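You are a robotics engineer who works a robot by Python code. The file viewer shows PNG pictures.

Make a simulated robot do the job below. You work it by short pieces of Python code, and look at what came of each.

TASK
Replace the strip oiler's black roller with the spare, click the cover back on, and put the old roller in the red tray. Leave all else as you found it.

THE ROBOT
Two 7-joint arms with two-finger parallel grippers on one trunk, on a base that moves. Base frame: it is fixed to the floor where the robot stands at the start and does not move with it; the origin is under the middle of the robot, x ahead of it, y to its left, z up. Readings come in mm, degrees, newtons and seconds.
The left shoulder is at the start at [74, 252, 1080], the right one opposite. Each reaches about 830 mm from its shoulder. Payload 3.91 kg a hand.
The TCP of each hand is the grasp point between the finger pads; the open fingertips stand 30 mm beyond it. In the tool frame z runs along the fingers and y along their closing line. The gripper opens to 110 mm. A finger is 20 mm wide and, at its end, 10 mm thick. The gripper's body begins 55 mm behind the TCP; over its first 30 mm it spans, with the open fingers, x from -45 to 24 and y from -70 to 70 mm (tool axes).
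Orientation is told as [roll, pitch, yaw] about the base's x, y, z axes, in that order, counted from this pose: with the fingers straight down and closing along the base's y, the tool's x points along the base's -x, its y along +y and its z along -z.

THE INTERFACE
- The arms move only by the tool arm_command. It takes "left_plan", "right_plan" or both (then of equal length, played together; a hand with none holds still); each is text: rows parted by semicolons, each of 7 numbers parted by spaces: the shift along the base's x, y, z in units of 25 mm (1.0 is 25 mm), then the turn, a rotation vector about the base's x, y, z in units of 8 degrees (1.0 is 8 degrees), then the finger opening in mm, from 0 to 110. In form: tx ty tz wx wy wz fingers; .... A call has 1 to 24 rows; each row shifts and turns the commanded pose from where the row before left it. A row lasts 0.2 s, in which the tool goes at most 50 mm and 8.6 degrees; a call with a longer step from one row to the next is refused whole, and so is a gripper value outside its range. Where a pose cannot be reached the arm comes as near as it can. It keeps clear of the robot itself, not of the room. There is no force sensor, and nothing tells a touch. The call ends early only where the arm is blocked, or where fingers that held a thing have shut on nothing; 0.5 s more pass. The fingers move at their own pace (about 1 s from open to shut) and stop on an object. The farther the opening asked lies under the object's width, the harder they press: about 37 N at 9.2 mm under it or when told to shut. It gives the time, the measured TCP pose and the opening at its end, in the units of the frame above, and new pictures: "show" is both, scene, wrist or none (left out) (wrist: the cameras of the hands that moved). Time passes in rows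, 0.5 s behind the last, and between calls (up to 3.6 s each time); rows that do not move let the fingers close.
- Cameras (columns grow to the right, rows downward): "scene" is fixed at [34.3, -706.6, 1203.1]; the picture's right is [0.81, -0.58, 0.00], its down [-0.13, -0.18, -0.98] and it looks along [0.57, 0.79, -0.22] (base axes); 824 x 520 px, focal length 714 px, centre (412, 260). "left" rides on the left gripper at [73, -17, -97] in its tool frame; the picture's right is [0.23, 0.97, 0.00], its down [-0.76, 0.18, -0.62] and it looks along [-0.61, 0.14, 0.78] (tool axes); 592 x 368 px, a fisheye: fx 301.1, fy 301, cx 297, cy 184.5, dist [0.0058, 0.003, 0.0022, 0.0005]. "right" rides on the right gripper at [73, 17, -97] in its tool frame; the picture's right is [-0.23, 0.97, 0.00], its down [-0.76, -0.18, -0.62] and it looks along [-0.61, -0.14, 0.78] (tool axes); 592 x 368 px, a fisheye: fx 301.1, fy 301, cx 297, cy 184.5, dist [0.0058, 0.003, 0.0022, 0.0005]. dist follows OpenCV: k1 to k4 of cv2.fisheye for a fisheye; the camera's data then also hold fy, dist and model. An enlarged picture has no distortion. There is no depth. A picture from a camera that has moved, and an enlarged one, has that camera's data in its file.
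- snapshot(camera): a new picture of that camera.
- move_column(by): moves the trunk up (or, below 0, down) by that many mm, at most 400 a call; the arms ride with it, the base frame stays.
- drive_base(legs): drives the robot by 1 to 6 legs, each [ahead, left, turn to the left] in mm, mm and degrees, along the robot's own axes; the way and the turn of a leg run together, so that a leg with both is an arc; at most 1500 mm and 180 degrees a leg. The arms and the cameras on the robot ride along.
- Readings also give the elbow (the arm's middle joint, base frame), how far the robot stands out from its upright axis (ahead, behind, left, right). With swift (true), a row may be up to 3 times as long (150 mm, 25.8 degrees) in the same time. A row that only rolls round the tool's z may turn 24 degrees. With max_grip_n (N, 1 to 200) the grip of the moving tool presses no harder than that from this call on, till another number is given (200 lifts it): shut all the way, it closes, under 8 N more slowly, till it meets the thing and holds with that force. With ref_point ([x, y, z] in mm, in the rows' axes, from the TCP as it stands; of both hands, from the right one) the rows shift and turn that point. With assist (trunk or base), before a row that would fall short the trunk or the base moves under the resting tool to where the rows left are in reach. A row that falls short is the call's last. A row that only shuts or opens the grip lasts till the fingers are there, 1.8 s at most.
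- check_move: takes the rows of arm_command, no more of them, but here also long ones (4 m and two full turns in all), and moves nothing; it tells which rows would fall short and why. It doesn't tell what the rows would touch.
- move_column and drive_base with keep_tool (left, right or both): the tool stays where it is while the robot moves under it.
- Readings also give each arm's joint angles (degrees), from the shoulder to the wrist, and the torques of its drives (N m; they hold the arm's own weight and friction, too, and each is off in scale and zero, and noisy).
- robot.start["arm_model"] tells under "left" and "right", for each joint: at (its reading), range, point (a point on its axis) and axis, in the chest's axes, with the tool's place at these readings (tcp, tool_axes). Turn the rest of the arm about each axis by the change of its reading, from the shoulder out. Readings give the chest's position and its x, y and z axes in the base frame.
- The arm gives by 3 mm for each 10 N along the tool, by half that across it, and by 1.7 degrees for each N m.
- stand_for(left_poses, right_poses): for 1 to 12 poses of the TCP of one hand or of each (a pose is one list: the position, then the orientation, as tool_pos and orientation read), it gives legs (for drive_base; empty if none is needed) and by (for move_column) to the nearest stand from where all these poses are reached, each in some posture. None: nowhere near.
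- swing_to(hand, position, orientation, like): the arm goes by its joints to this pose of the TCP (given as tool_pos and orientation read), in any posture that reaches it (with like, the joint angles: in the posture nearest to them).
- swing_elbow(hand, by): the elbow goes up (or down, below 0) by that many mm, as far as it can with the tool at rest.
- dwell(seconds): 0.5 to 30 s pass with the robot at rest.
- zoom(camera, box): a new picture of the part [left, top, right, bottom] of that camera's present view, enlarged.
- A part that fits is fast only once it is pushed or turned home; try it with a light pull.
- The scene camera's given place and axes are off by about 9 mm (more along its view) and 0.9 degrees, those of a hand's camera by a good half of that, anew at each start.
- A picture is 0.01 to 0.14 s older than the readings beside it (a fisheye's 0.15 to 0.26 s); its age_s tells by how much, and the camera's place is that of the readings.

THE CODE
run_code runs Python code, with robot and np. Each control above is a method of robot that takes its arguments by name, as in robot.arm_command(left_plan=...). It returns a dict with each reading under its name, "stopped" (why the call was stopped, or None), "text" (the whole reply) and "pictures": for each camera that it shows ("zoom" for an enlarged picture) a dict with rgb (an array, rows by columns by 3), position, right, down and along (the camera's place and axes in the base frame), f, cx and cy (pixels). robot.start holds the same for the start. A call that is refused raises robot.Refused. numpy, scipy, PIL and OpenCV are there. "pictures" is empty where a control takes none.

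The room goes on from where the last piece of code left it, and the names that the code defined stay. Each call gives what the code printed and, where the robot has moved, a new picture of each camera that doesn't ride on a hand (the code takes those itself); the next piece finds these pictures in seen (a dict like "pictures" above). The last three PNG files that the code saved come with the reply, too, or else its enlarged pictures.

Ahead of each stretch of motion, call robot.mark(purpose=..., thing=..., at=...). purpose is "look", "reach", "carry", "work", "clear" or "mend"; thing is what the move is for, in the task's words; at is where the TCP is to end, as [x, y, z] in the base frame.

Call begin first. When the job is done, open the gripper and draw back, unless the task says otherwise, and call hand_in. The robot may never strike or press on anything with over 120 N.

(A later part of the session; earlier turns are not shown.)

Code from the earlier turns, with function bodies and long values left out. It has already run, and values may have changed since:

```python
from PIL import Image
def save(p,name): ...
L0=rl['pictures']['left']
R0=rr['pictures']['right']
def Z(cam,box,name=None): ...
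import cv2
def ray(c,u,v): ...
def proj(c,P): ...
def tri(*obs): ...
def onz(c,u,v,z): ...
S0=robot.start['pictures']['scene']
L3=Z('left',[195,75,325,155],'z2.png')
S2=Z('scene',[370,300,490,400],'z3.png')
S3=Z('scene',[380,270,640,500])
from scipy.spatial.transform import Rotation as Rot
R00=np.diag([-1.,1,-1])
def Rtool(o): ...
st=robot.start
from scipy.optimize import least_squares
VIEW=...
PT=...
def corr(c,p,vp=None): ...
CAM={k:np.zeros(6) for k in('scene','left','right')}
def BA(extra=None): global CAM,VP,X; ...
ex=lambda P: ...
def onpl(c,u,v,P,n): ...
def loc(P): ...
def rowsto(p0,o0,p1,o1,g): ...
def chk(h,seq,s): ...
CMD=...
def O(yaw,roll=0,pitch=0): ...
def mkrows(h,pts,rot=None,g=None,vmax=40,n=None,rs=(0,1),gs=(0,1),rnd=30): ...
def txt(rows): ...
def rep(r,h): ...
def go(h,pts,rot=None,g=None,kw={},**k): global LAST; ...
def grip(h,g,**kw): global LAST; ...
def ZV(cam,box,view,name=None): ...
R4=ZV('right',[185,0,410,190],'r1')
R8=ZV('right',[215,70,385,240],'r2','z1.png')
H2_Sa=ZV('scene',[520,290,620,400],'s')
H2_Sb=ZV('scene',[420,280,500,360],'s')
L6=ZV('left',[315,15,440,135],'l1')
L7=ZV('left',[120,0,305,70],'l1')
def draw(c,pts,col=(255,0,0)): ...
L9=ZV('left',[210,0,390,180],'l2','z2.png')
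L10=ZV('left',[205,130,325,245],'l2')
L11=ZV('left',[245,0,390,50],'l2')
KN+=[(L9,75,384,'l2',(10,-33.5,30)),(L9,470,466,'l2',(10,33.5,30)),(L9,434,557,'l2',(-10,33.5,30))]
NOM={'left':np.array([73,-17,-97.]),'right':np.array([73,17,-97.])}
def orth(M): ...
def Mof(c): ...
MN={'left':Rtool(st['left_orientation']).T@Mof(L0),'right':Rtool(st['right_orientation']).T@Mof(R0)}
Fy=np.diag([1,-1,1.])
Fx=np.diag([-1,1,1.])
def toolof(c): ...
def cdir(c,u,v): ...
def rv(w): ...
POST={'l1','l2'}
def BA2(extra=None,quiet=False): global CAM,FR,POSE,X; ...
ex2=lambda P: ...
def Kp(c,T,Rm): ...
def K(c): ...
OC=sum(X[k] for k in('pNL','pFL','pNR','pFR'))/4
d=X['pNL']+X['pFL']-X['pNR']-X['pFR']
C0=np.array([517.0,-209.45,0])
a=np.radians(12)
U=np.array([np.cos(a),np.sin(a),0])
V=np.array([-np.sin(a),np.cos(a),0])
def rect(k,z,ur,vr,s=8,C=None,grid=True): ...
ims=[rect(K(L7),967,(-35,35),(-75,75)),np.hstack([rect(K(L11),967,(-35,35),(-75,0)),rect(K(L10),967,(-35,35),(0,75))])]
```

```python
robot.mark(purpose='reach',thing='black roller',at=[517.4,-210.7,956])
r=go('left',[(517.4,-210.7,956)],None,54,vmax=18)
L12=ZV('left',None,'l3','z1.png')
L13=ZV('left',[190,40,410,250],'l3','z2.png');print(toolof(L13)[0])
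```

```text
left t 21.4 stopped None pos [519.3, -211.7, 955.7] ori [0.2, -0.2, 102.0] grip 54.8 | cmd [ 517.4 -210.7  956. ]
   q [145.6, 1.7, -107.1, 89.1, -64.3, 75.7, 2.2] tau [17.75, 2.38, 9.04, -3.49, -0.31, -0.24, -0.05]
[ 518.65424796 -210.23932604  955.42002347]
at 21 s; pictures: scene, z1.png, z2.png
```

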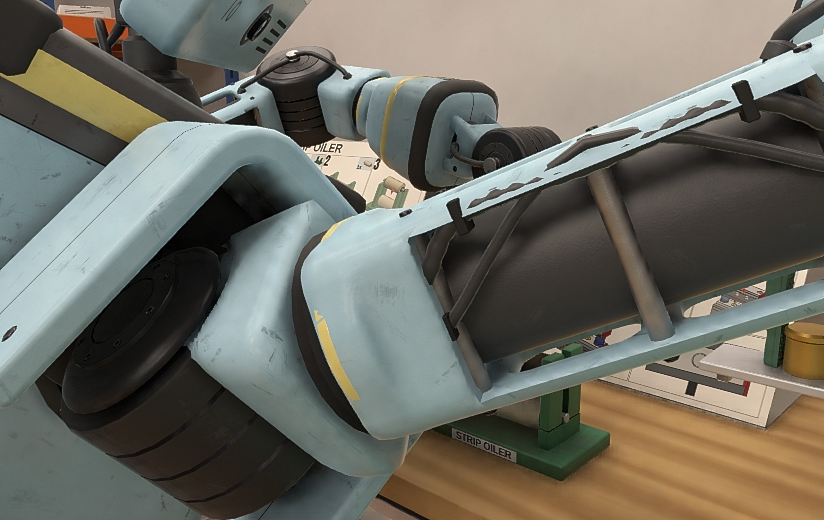

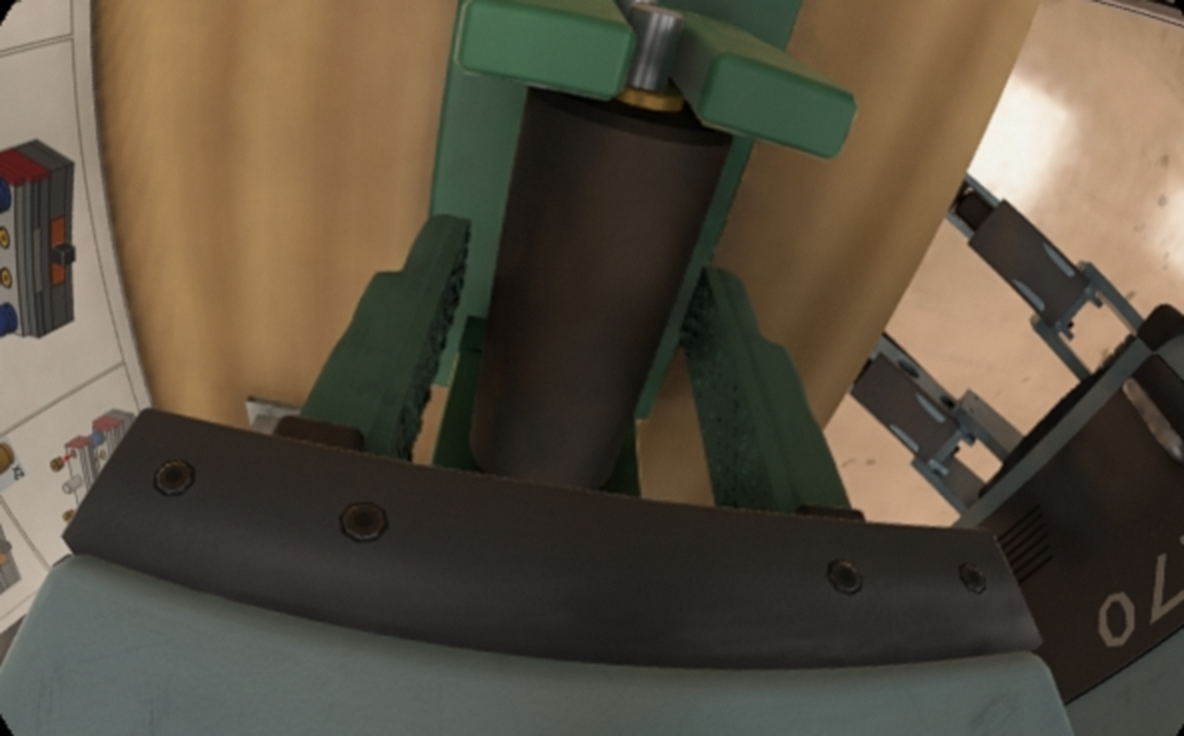

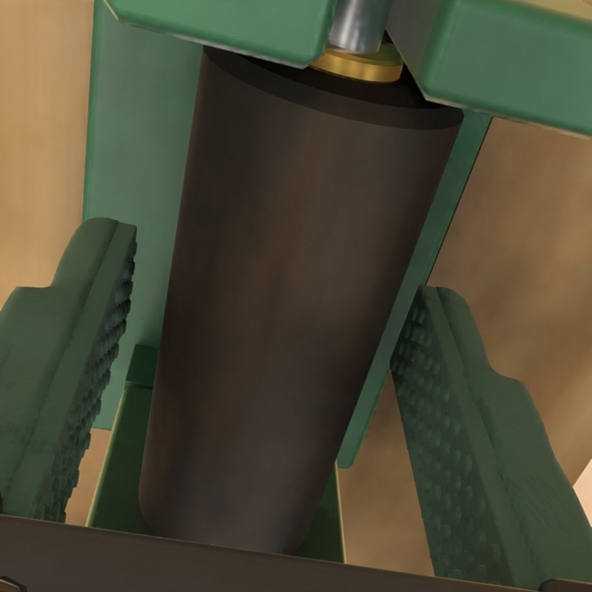

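```python
BOXN=[220,0,440,110]
L14=ZV('left',BOXN,'l3')
k=Kp(L14,np.array([517,-209.45,955.2]),Rtool([.15,-.15,102]))
Image.fromarray(np.hstack([rect(k,967,(-35,35),(-75,-30),12),rect(k,939,(-35,35),(-75,-30),12)])).save('z1.png')
```

```text
at 21 s; pictures: z1.png
```

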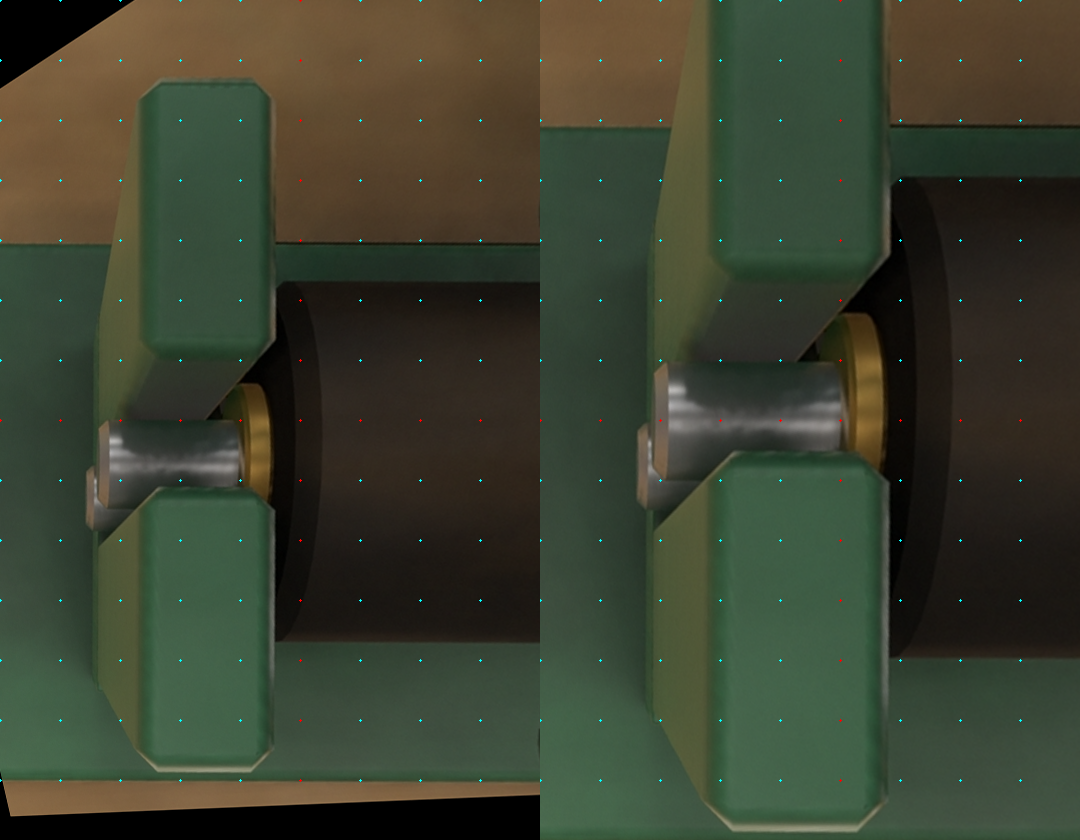

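```python
robot.mark(purpose='work',thing='black roller',at=[517.4,-210.7,998])
r=grip('left',0)
IN_N=ZV('left',BOXN,'l4');IN_F=ZV('left',[190,40,410,250],'l4')
r=go('left',[(517.4,-210.7,998)],vmax=9)
UP_N=ZV('left',BOXN,'l5');UP_F=ZV('left',[190,40,410,250],'l5')
Image.fromarray(np.vstack([np.hstack([IN_N['rgb'],UP_N['rgb']]),np.hstack([IN_F['rgb'],UP_F['rgb']])])).save('z1.png')
UP_RR=ZV('right',[470,0,592,160],None,'z2.png')
```

```text
left t 21.9 stopped None pos [519.4, -211.7, 955.8] ori [0.2, -0.2, 102.0] grip 38.5 | cmd [ 517.4 -210.7  956. ]
   q [145.5, 1.7, -107.1, 89.1, -64.3, 75.7, 2.2] tau [16.56, 1.89, 8.99, -3.47, -0.25, -0.13, -0.14]
left t 23.6 stopped None pos [517.6, -210.3, 998.9] ori [0.2, -0.2, 102.0] grip 38.6 | cmd [ 517.4 -210.7  998. ]
   q [148.4, 2.1, -103.9, 86.9, -61.4, 80.3, 0.8] tau [18.32, 2.67, 9.19, -3.26, -0.17, -0.2, 0.1]
at 24 s; pictures: scene, z1.png, z2.png
```

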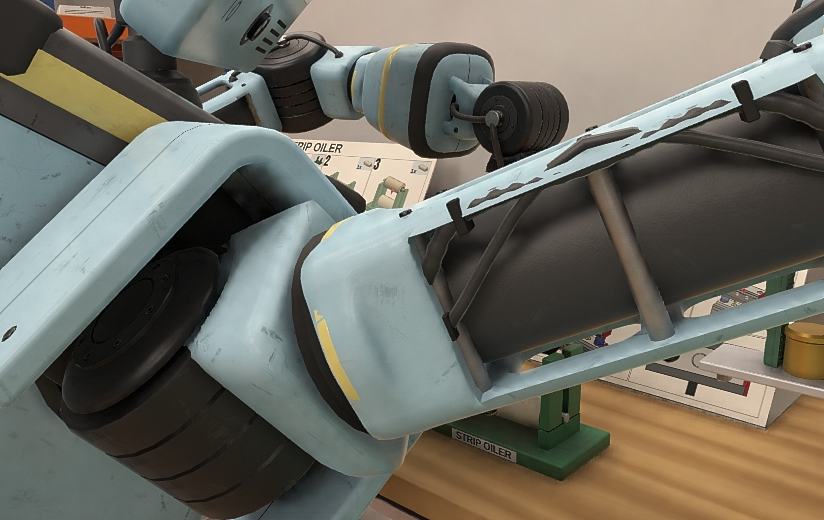

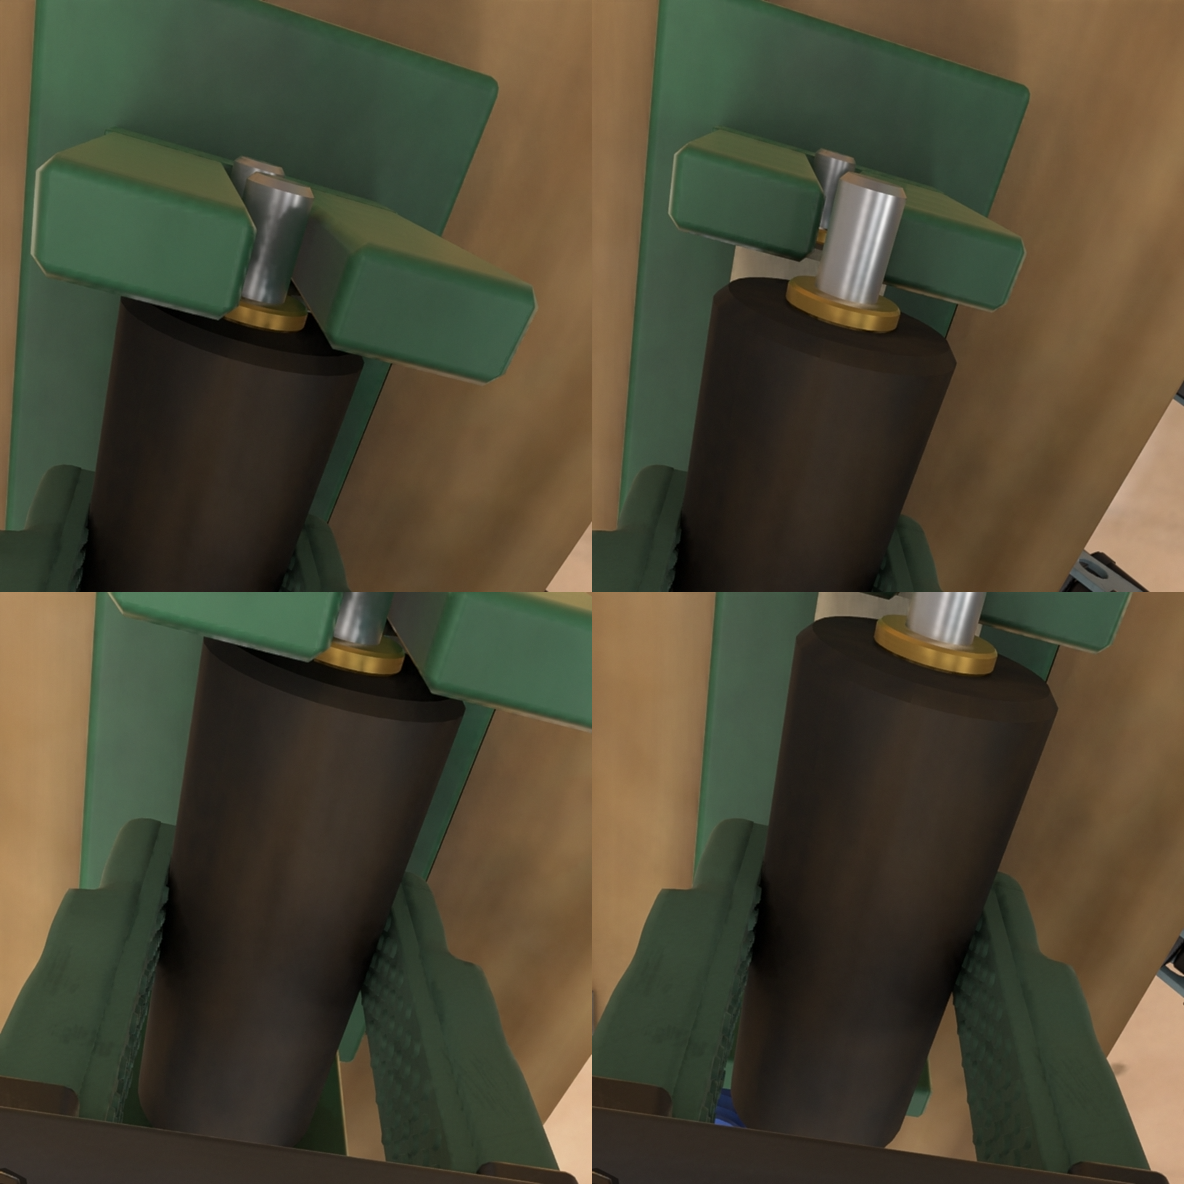

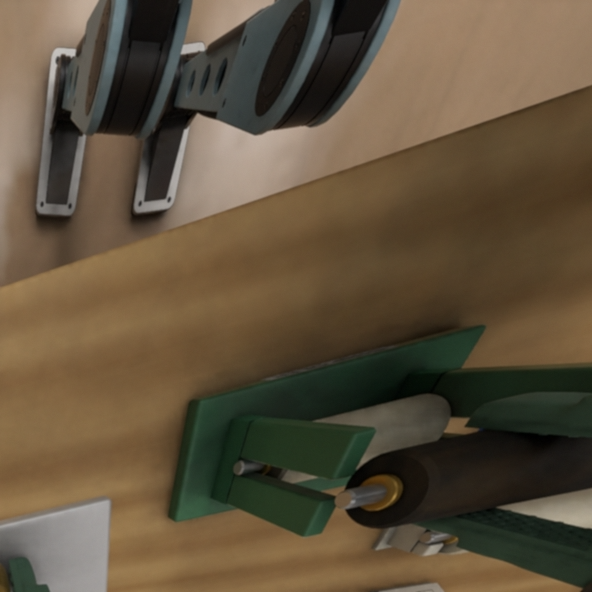

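```python
print('table z',onpl(K(S3),529,476,X['bNR'],V)[2],onpl(K(S2),179,286,X['crNL'],V)[2],onpl(K(S3),204,347,X['bNL'],V)[2])
OFFL=np.array([.4,-1.25,.8])
def W(u,v,z): return C0+u*U+v*V+[0,0,z]+OFFL
PARK=W(-50,205,896.3)
robot.mark(purpose='carry',thing='black roller',at=PARK.round(1).tolist())
r=go('left',[W(0,0,1028),W(-50,205,1010),W(-50,205,905)],vmax=26,rnd=40)
P_N=ZV('left',BOXN,'l6');P_F=ZV('left',None,'l6','z2.png')
Image.fromarray(np.hstack([UP_N['rgb'],P_N['rgb']])).save('z1.png');print(r['right_grip_width'])
```

```text
table z 862.1680314003188 859.6831184872577 862.5089999631039
left t 27.0 stopped None pos [426.5, -20.8, 904.1] ori [0.1, 0.0, 101.9] grip 38.6 | cmd [425.9 -20.6 905.8]
   q [140.5, 37.4, -107.3, 131.9, -81.8, 76.0, 13.1] tau [15.25, -1.8, 8.56, -1.01, -0.25, -0.25, 0.02]
34.4
at 27 s; pictures: scene, z2.png, z1.png
```

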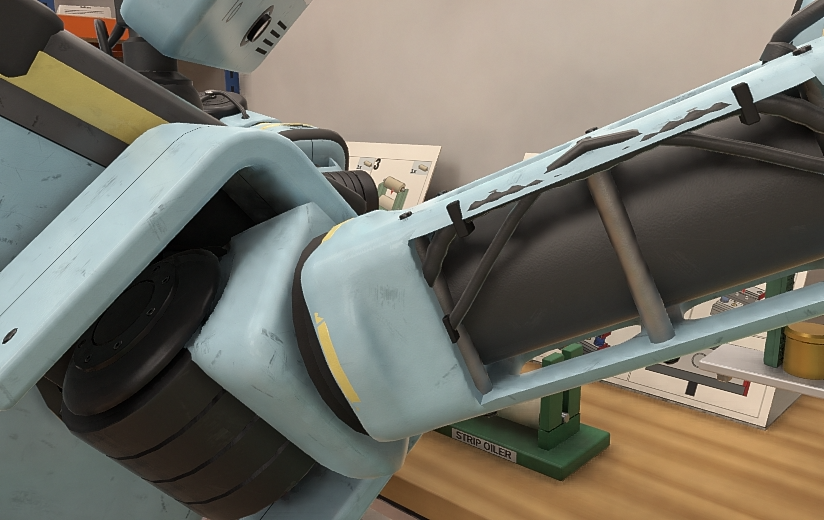

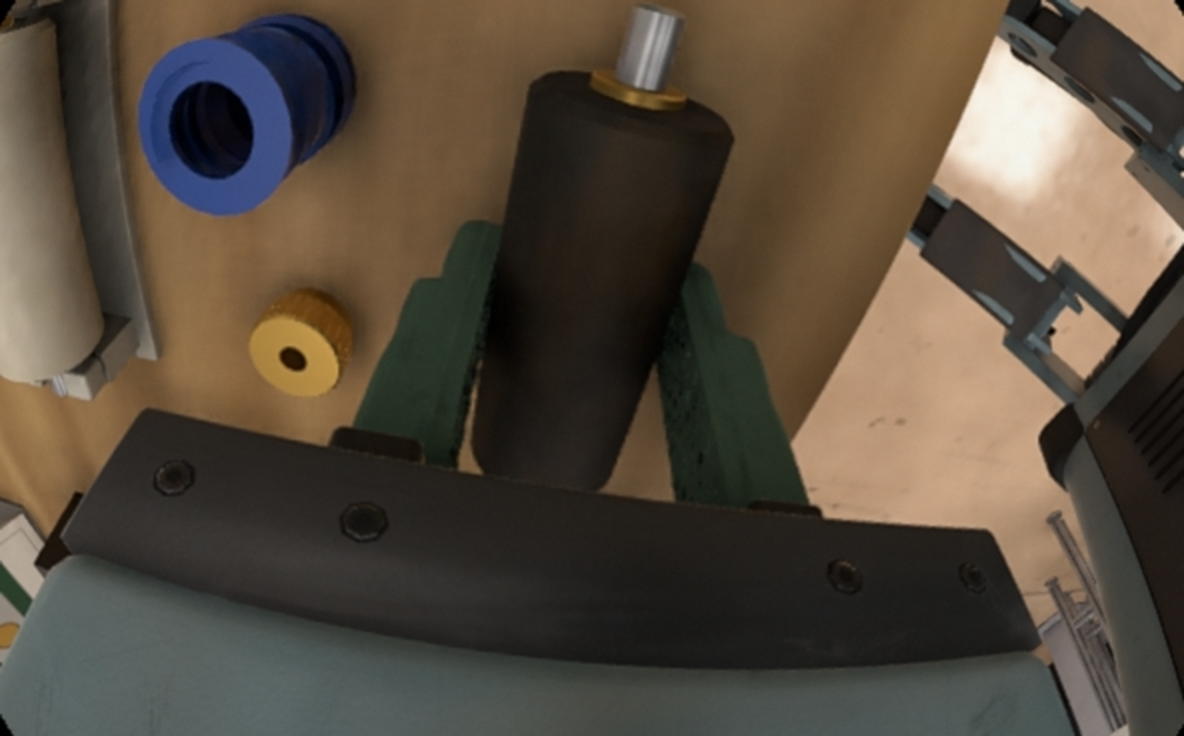

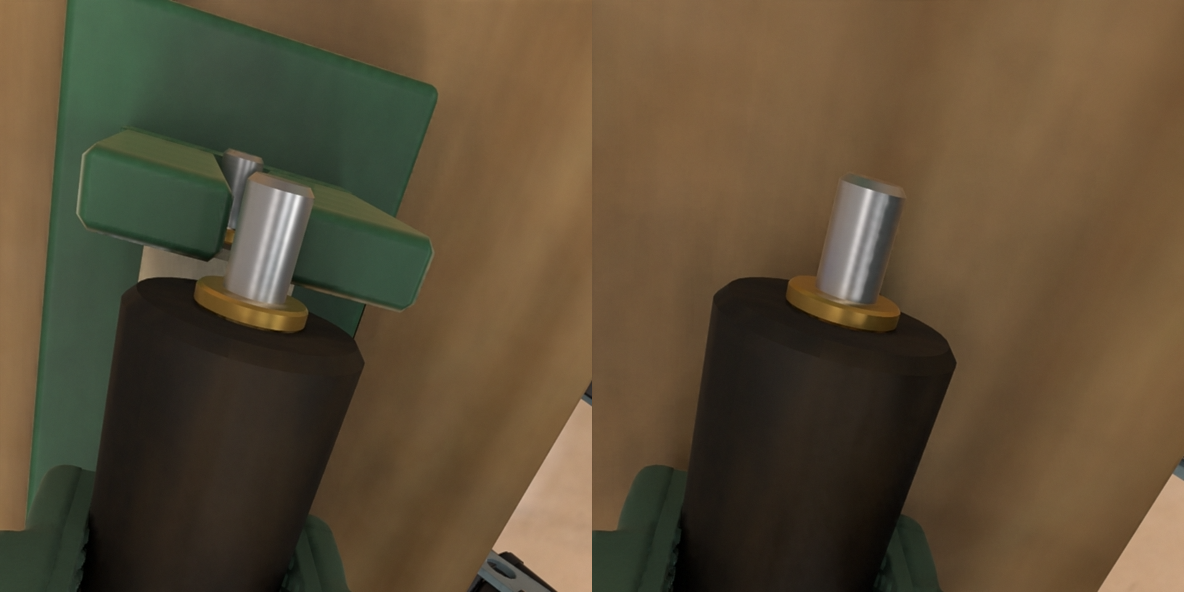

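```python
L15=ZV('left',[20,0,200,210],'l6','z3.png')
r=go('left',[W(-50,205,896)],n=4)
assert r['stopped'] is None
P0=ZV('left',BOXN,'l7');print(toolof(P0)[0])
robot.mark(purpose='clear',thing='black roller',at=W(-50,205,896).round(1).tolist())
r=robot.arm_command(left_plan='0 0 0 0 0 0 54;0 0 0 0 0 0 54;0 0 0 0 0 0 54');CMD['left'][2]=54;LAST=r;rep(r,'left')
P1=ZV('left',BOXN,'l8');print(toolof(P1)[0])
Image.fromarray(np.hstack([P0['rgb'],P1['rgb']])).save('z1.png')
```

```text
left t 28.3 stopped None pos [426.4, -18.7, 896.6] ori [0.1, 0.0, 101.9] grip 38.6 | cmd [425.9 -20.6 896.8]
   q [139.6, 37.5, -107.9, 132.1, -83.2, 75.6, 13.3] tau [14.78, -1.95, 8.5, -1.3, -0.4, -0.35, 0.0]
[425.37149773 -18.0904816  896.53070457]
left t 29.2 stopped None pos [426.5, -18.8, 896.5] ori [0.1, 0.0, 101.9] grip 53.5 | cmd [425.9 -20.6 896.8]
   q [139.6, 37.5, -107.9, 132.1, -83.2, 75.6, 13.3] tau [14.52, -1.15, 8.71, -0.6, -0.22, -0.27, -0.03]
[425.44354989 -18.27376348 896.45163413]
at 29 s; pictures: scene, z3.png, z1.png
```

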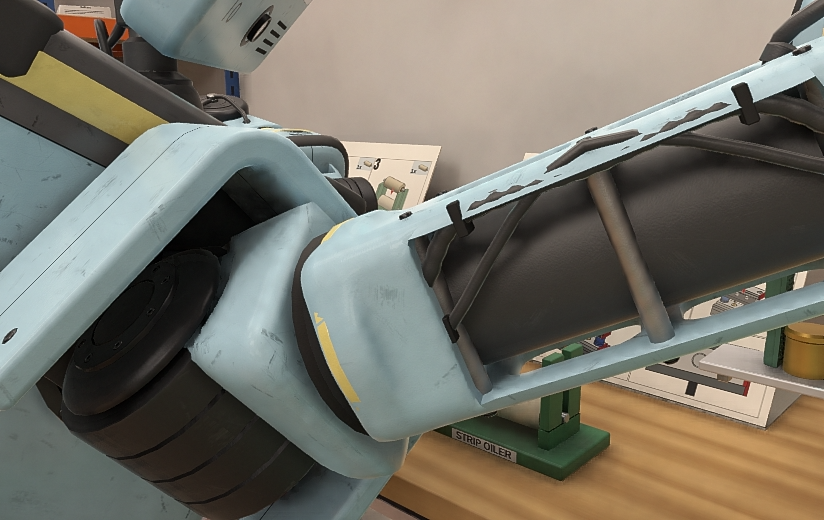

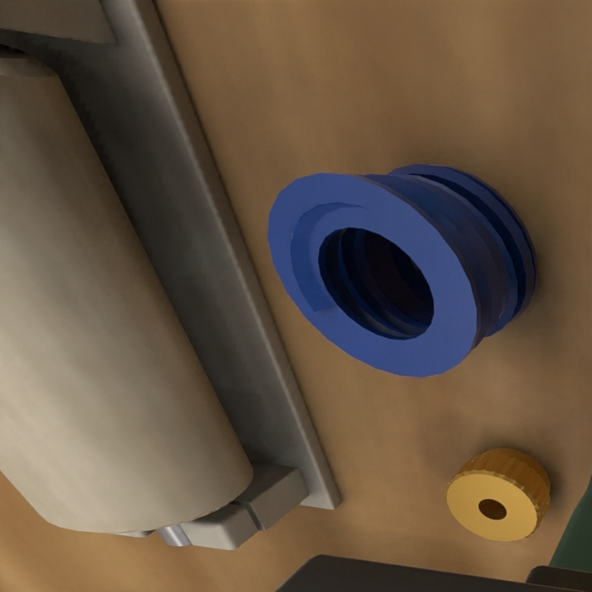

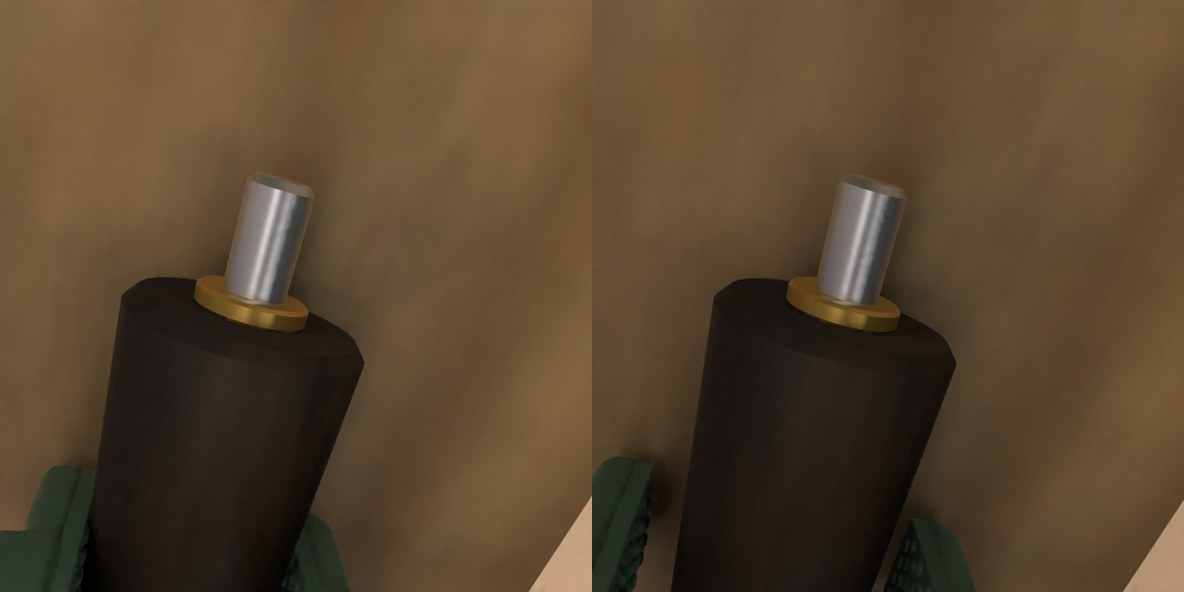

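```python
P2=ZV('left',BOXN,'l8')
def shift(a,b,box):
    x0,y0,x1,y1=box;A=cv2.cvtColor(a['rgb'],cv2.COLOR_RGB2GRAY);B=cv2.cvtColor(b['rgb'],cv2.COLOR_RGB2GRAY)
    m=cv2.matchTemplate(B,A[y0:y1,x0:x1],cv2.TM_CCOEFF_NORMED);_,s,_,(x,y)=cv2.minMaxLoc(m)
    f=lambda l,c,r:(l-r)/(2*(l-2*c+r))
    dx=f(*m[y,x-1:x+2]) if 0<x<m.shape[1]-1 else 0;dy=f(*m[y-1:y+2,x]) if 0<y<m.shape[0]-1 else 0
    return round(float(x+dx-x0),2),round(float(y+dy-y0),2),round(s,2)
s=shift(P1,P2,(190,160,330,340));print(s,shift(P0,P1,(190,160,330,340)));assert abs(s[0])<1.5
sc=loc((X['axL']+X['axR'])/2);print(sc)
robot.mark(purpose='reach',thing='spare roller',at=W(sc[0],sc[1],910).round(1).tolist())
r=go('left',[W(-50,205,965),W(sc[0],sc[1],975),W(sc[0],sc[1],955)],None,58,vmax=32,rnd=28)
Q_N=ZV('left',[245,0,390,60],'l9');Q_F=ZV('left',[205,130,345,255],'l9');Q=ZV('left',None,'l9','z2.png')
Image.fromarray(np.hstack([Q_N['rgb'],Q_F['rgb']])).save('z1.png');print(toolof(Q)[0])
```

```text
(0.0, 0.0, 1.0) (0.22, 0.94, 1.0)
[108.7 198.5 893.7]
left t 31.7 stopped None pos [584.5, 7.3, 954.4] ori [0.0, 0.1, 101.9] grip 56.3 | cmd [582.5   6.1 955.8]
   q [140.5, 34.2, -105.1, 98.6, -74.8, 83.9, -16.7] tau [18.47, -2.15, 10.2, -1.67, -0.34, -0.21, 0.05]
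[583.39999454   7.98795511 955.71506501]
at 32 s; pictures: scene, z2.png, z1.png
```

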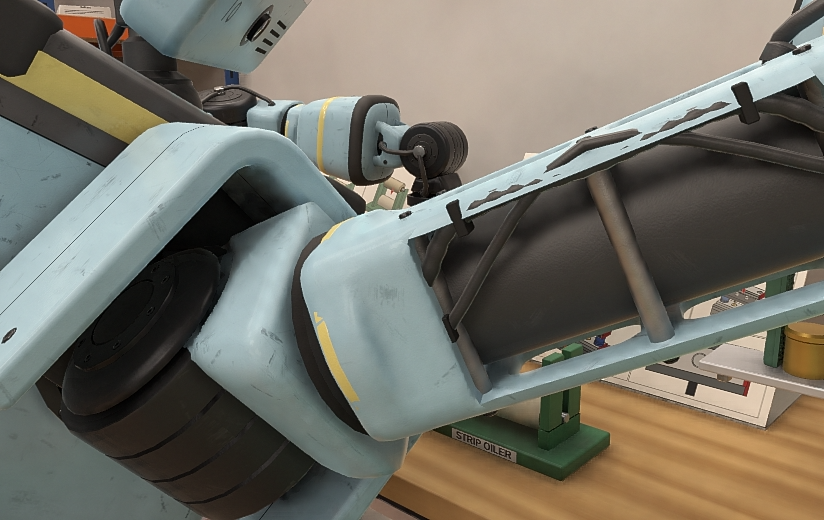

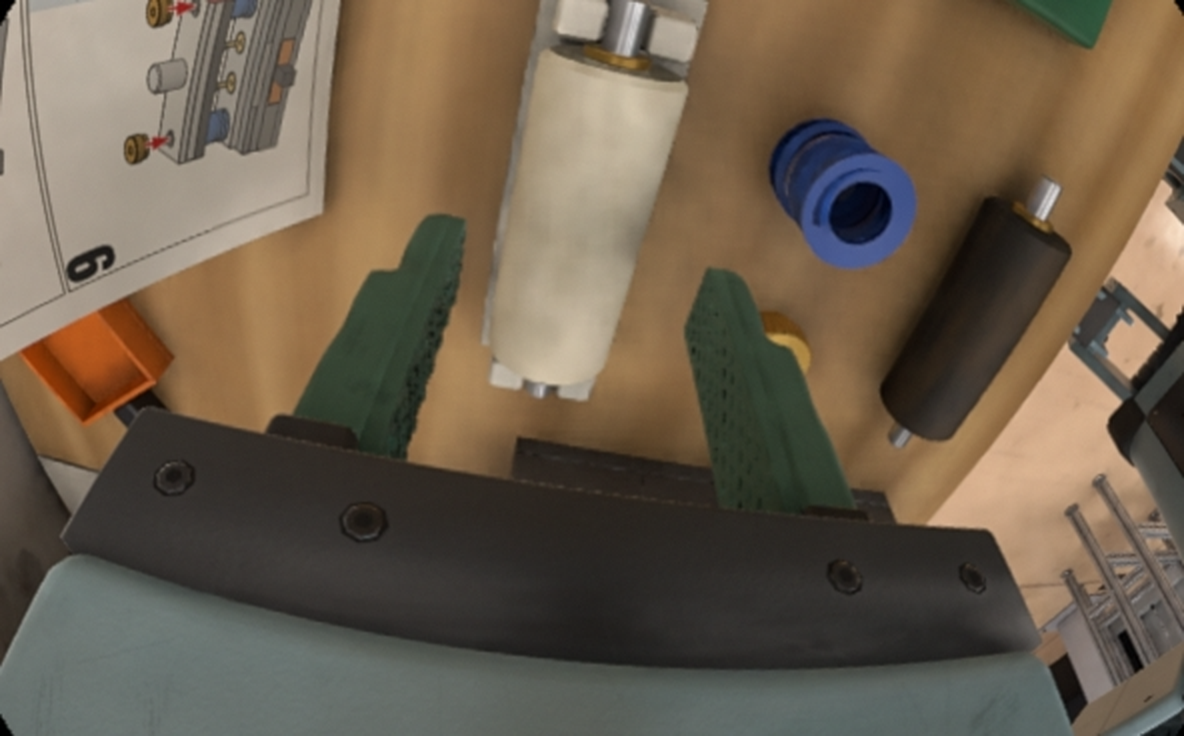

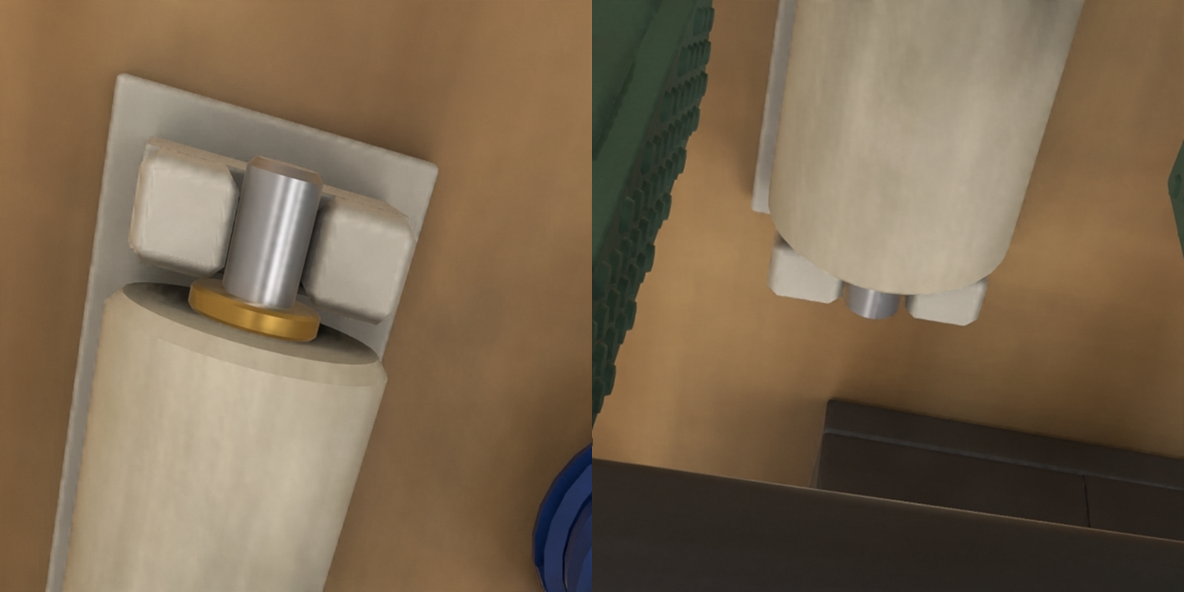

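```python
Tn=C0+sc[0]*U+sc[1]*V+[0,0,955];Rn=Rtool([0.03,0.05,101.95])
def two(n,f,T,Rm,z,C): return np.hstack([rect(Kp(n,T,Rm),z,(-25,25),(-75,0),C=C),rect(Kp(f,T,Rm),z,(-25,25),(0,75),C=C)])
Image.fromarray(np.vstack([two(L11,L10,*POSE['l2'],939,C0),two(Q_N,Q_F,Tn,Rn,892,Tn)])).save('z1.png')
print(Rot.from_matrix(toolof(Q)[1]@R00).as_euler('xyz',degrees=True))
```

```text
[-1.15451967e-01 -3.85384018e-02  1.01976060e+02]
at 32 s; pictures: z1.png
```

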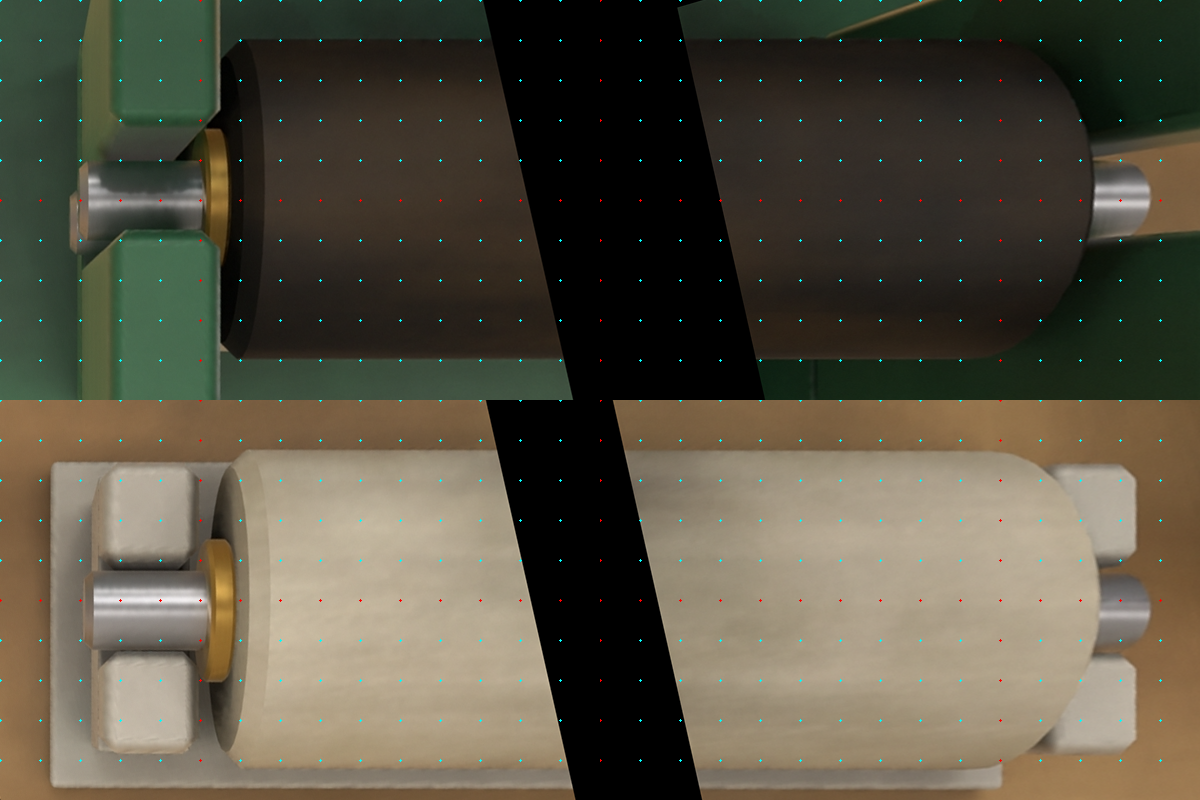

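```python
su,sv_=sc[0]+1.3,sc[1]+.6
robot.mark(purpose='reach',thing='spare roller',at=W(su,sv_,908).round(1).tolist())
r=go('left',[W(su,sv_,908)],None,52,vmax=16)
Q2=ZV('left',BOXN,'l10');Q2F=ZV('left',[190,40,410,250],'l10')
def intool(n,f):
    T=np.array([517,-209.45,955.2]);Rm=Rtool([0,0,102])
    return np.hstack([rect(Kp(n,T,Rm),939,(-25,25),(-75,-15)),rect(Kp(f,T,Rm),939,(-25,25),(-15,75))])
Image.fromarray(np.vstack([intool(UP_N,UP_F),intool(Q2,Q2F)])).save('z1.png')
```

```text
left t 33.3 stopped None pos [582.7, 6.0, 907.2] ori [0.0, 0.1, 102.0] grip 53.5 | cmd [583.6   6.9 908.8]
   q [136.0, 34.3, -106.8, 99.9, -79.2, 79.8, -15.3] tau [18.08, -2.56, 9.71, -2.09, -0.24, -0.18, -0.07]
at 33 s; pictures: scene, z1.png
```

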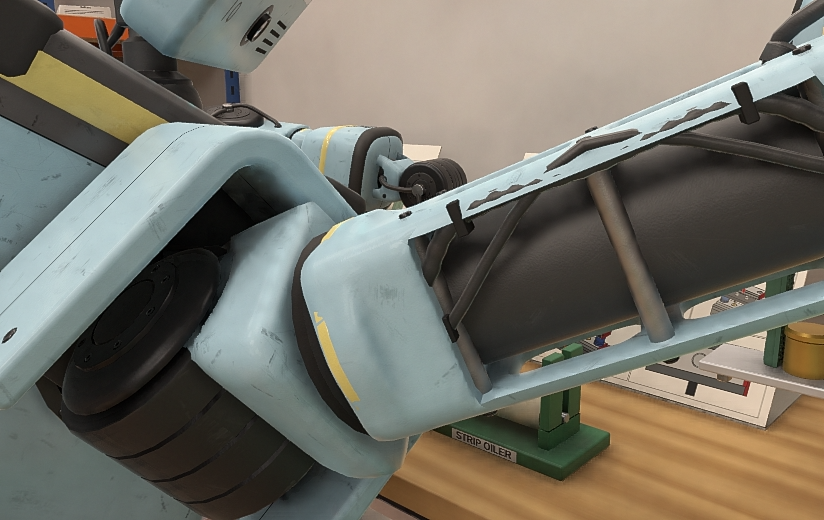

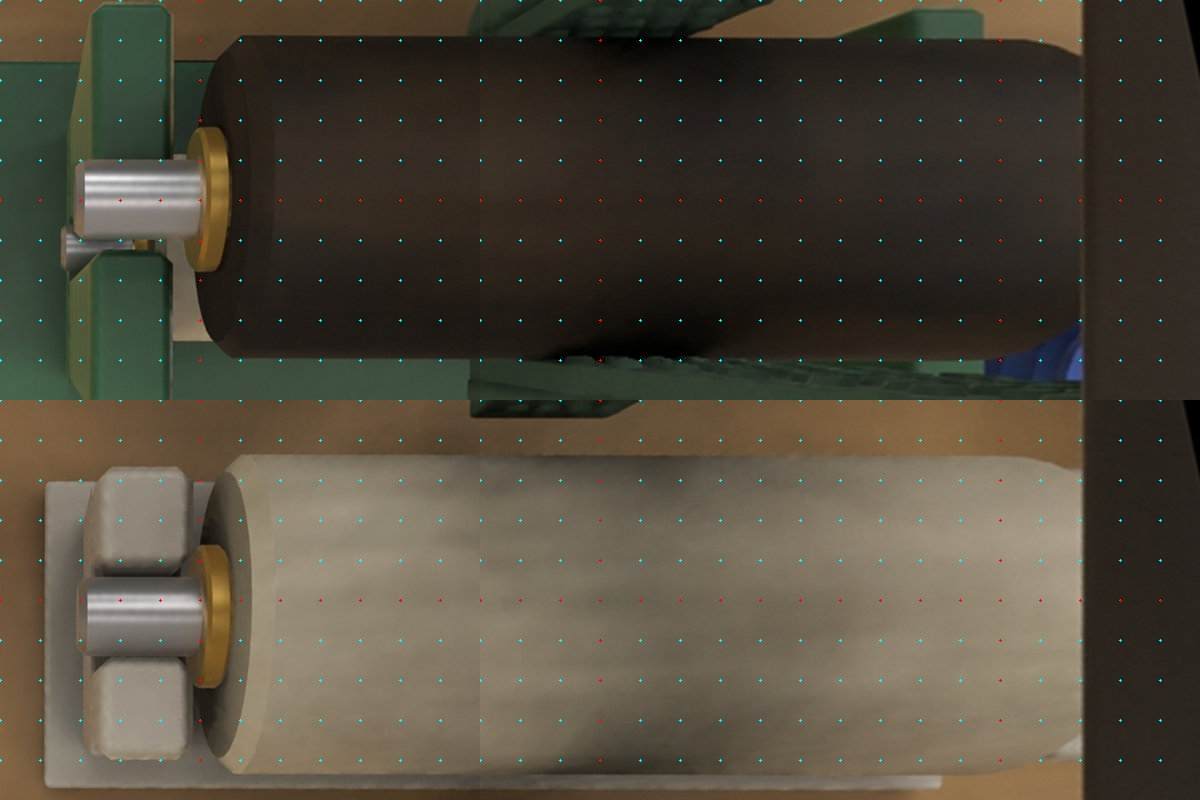

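```python
su+=2.0
d=(W(su,sv_,907.7)-CMD['left'][0])/25
r=robot.arm_command(left_plan=txt([[*d,0,0,0,48],[0,0,0,0,0,0,48],[0,0,0,0,0,0,0]]));CMD['left'][0]=W(su,sv_,907.7);CMD['left'][2]=0;LAST=r;rep(r,'left')
Q3=ZV('left',BOXN,'l11');Q3F=ZV('left',[190,40,410,250],'l11')
robot.mark(purpose='carry',thing='spare roller',at=W(0,0,955.2).round(1).tolist())
r=go('left',[W(su,sv_,932)],vmax=9)
Q4=ZV('left',BOXN,'l12');Q4F=ZV('left',[190,40,410,250],'l12')
Image.fromarray(np.vstack([intool(UP_N,UP_F),intool(Q3,Q3F),intool(Q4,Q4F)])).save('z1.png')
```

```text
left t 34.6 stopped None pos [585.5, 7.6, 908.3] ori [0.1, 0.1, 102.0] grip 38.8 | cmd [585.6   7.3 908.5]
   q [135.9, 34.1, -106.7, 99.2, -79.1, 79.9, -15.8] tau [18.25, -1.43, 9.51, -1.75, -0.38, -0.36, -0.05]
left t 35.7 stopped None pos [586.5, 7.6, 930.5] ori [0.1, 0.1, 102.0] grip 38.8 | cmd [585.6   7.3 932.8]
   q [137.7, 34.2, -105.2, 98.5, -77.2, 82.5, -16.6] tau [19.05, -1.45, 10.38, -2.34, -0.27, -0.14, -0.04]
at 36 s; pictures: scene, z1.png
```

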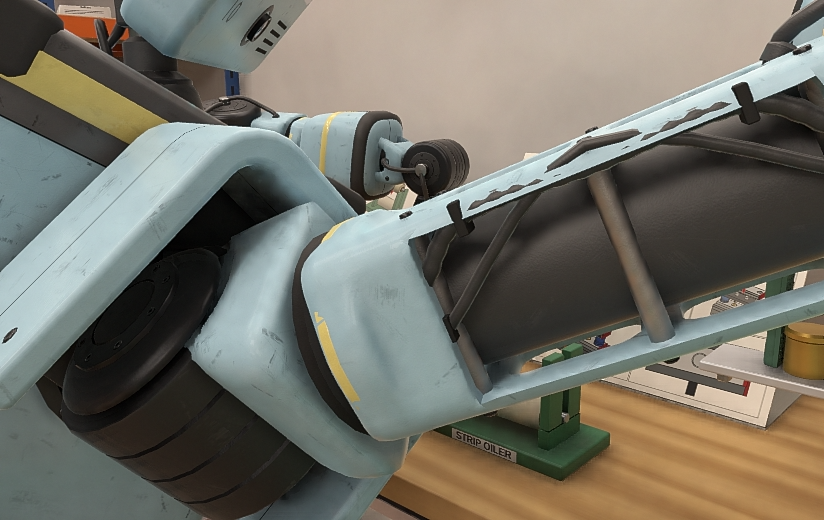

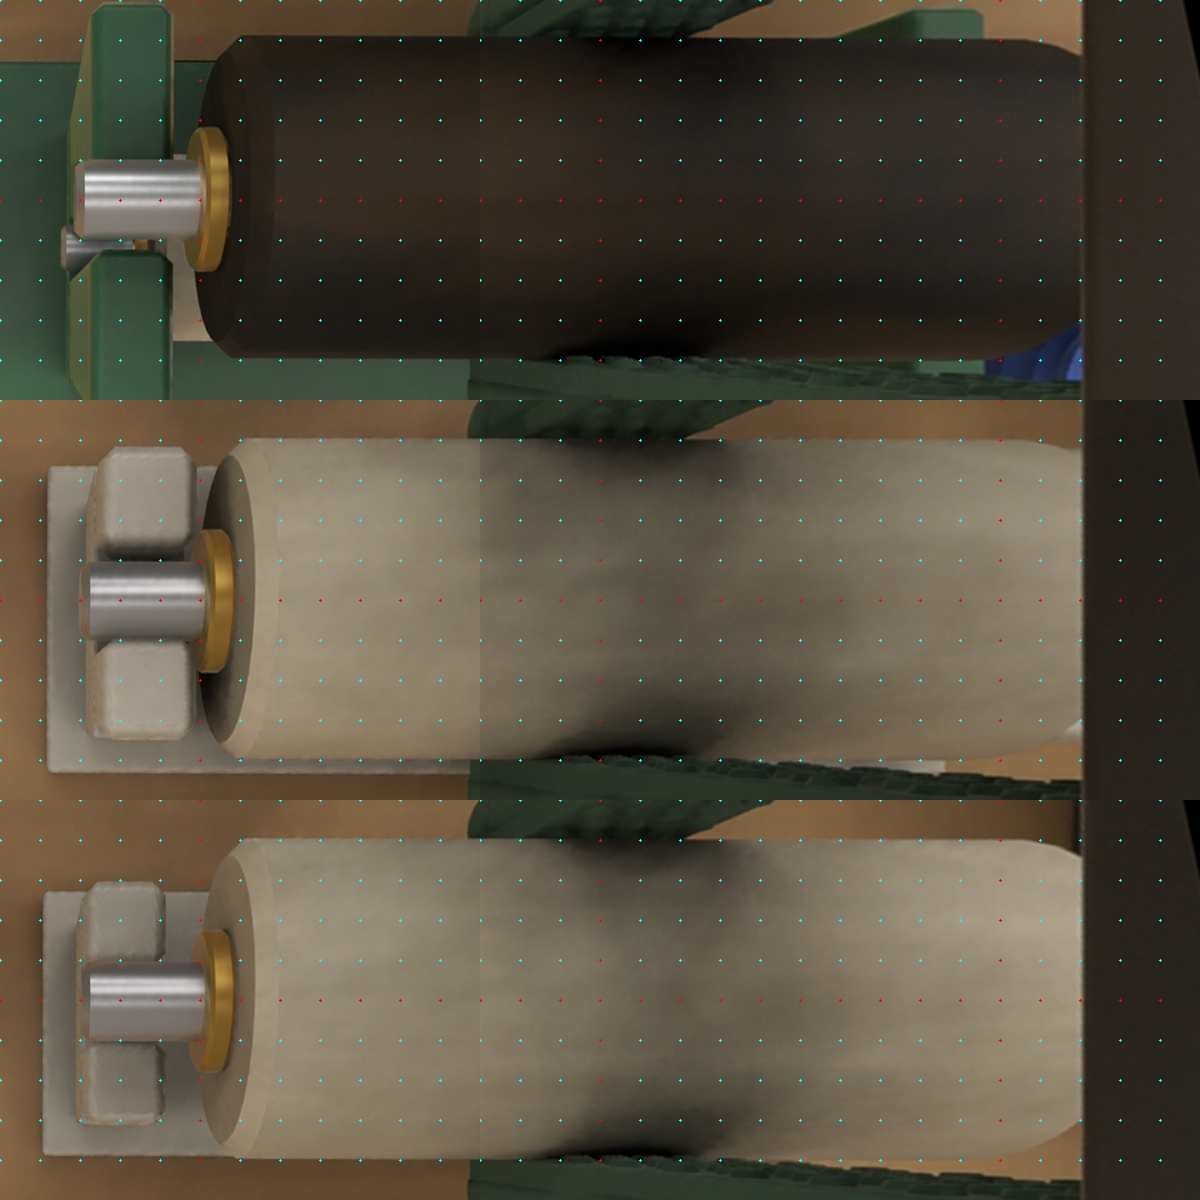

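```python
robot.mark(purpose='carry',thing='spare roller',at=W(-.3,-.55,955.2).round(1).tolist())
r=go('left',[W(88,165,1030),W(-.3,-.55,1034),W(-.3,-.55,1006)],vmax=27,rnd=45)
assert r['stopped'] is None
Q5=ZV('left',BOXN,'l13');Q5F=ZV('left',[190,40,410,250],'l13')
Image.fromarray(np.vstack([intool(Q4,Q4F),intool(Q5,Q5F)])).save('z1.png')
def posts(c,z): return rect(Kp(c,np.array([517,-209.45,z]),Rtool([.15,-.15,102])),967,(-35,35),(-75,-40),12)
Image.fromarray(np.hstack([posts(IN_N,955.2),posts(UP_N,997.2),posts(Q5,1006)])).save('z2.png')
print(toolof(Q5)[0],r['right_grip_width'])
```

```text
left t 39.0 stopped None pos [517.2, -210.3, 1007.3] ori [0.1, 0.1, 102.0] grip 38.8 | cmd [ 517.2 -211.3 1006.8]
   q [145.5, 3.1, -98.5, 86.8, -65.2, 84.8, 2.5] tau [17.68, 3.06, 9.73, -3.29, -0.33, -0.34, 0.05]
[ 517.38753589 -210.55615198 1008.04658332] 34.4
at 39 s; pictures: scene, z1.png, z2.png
```

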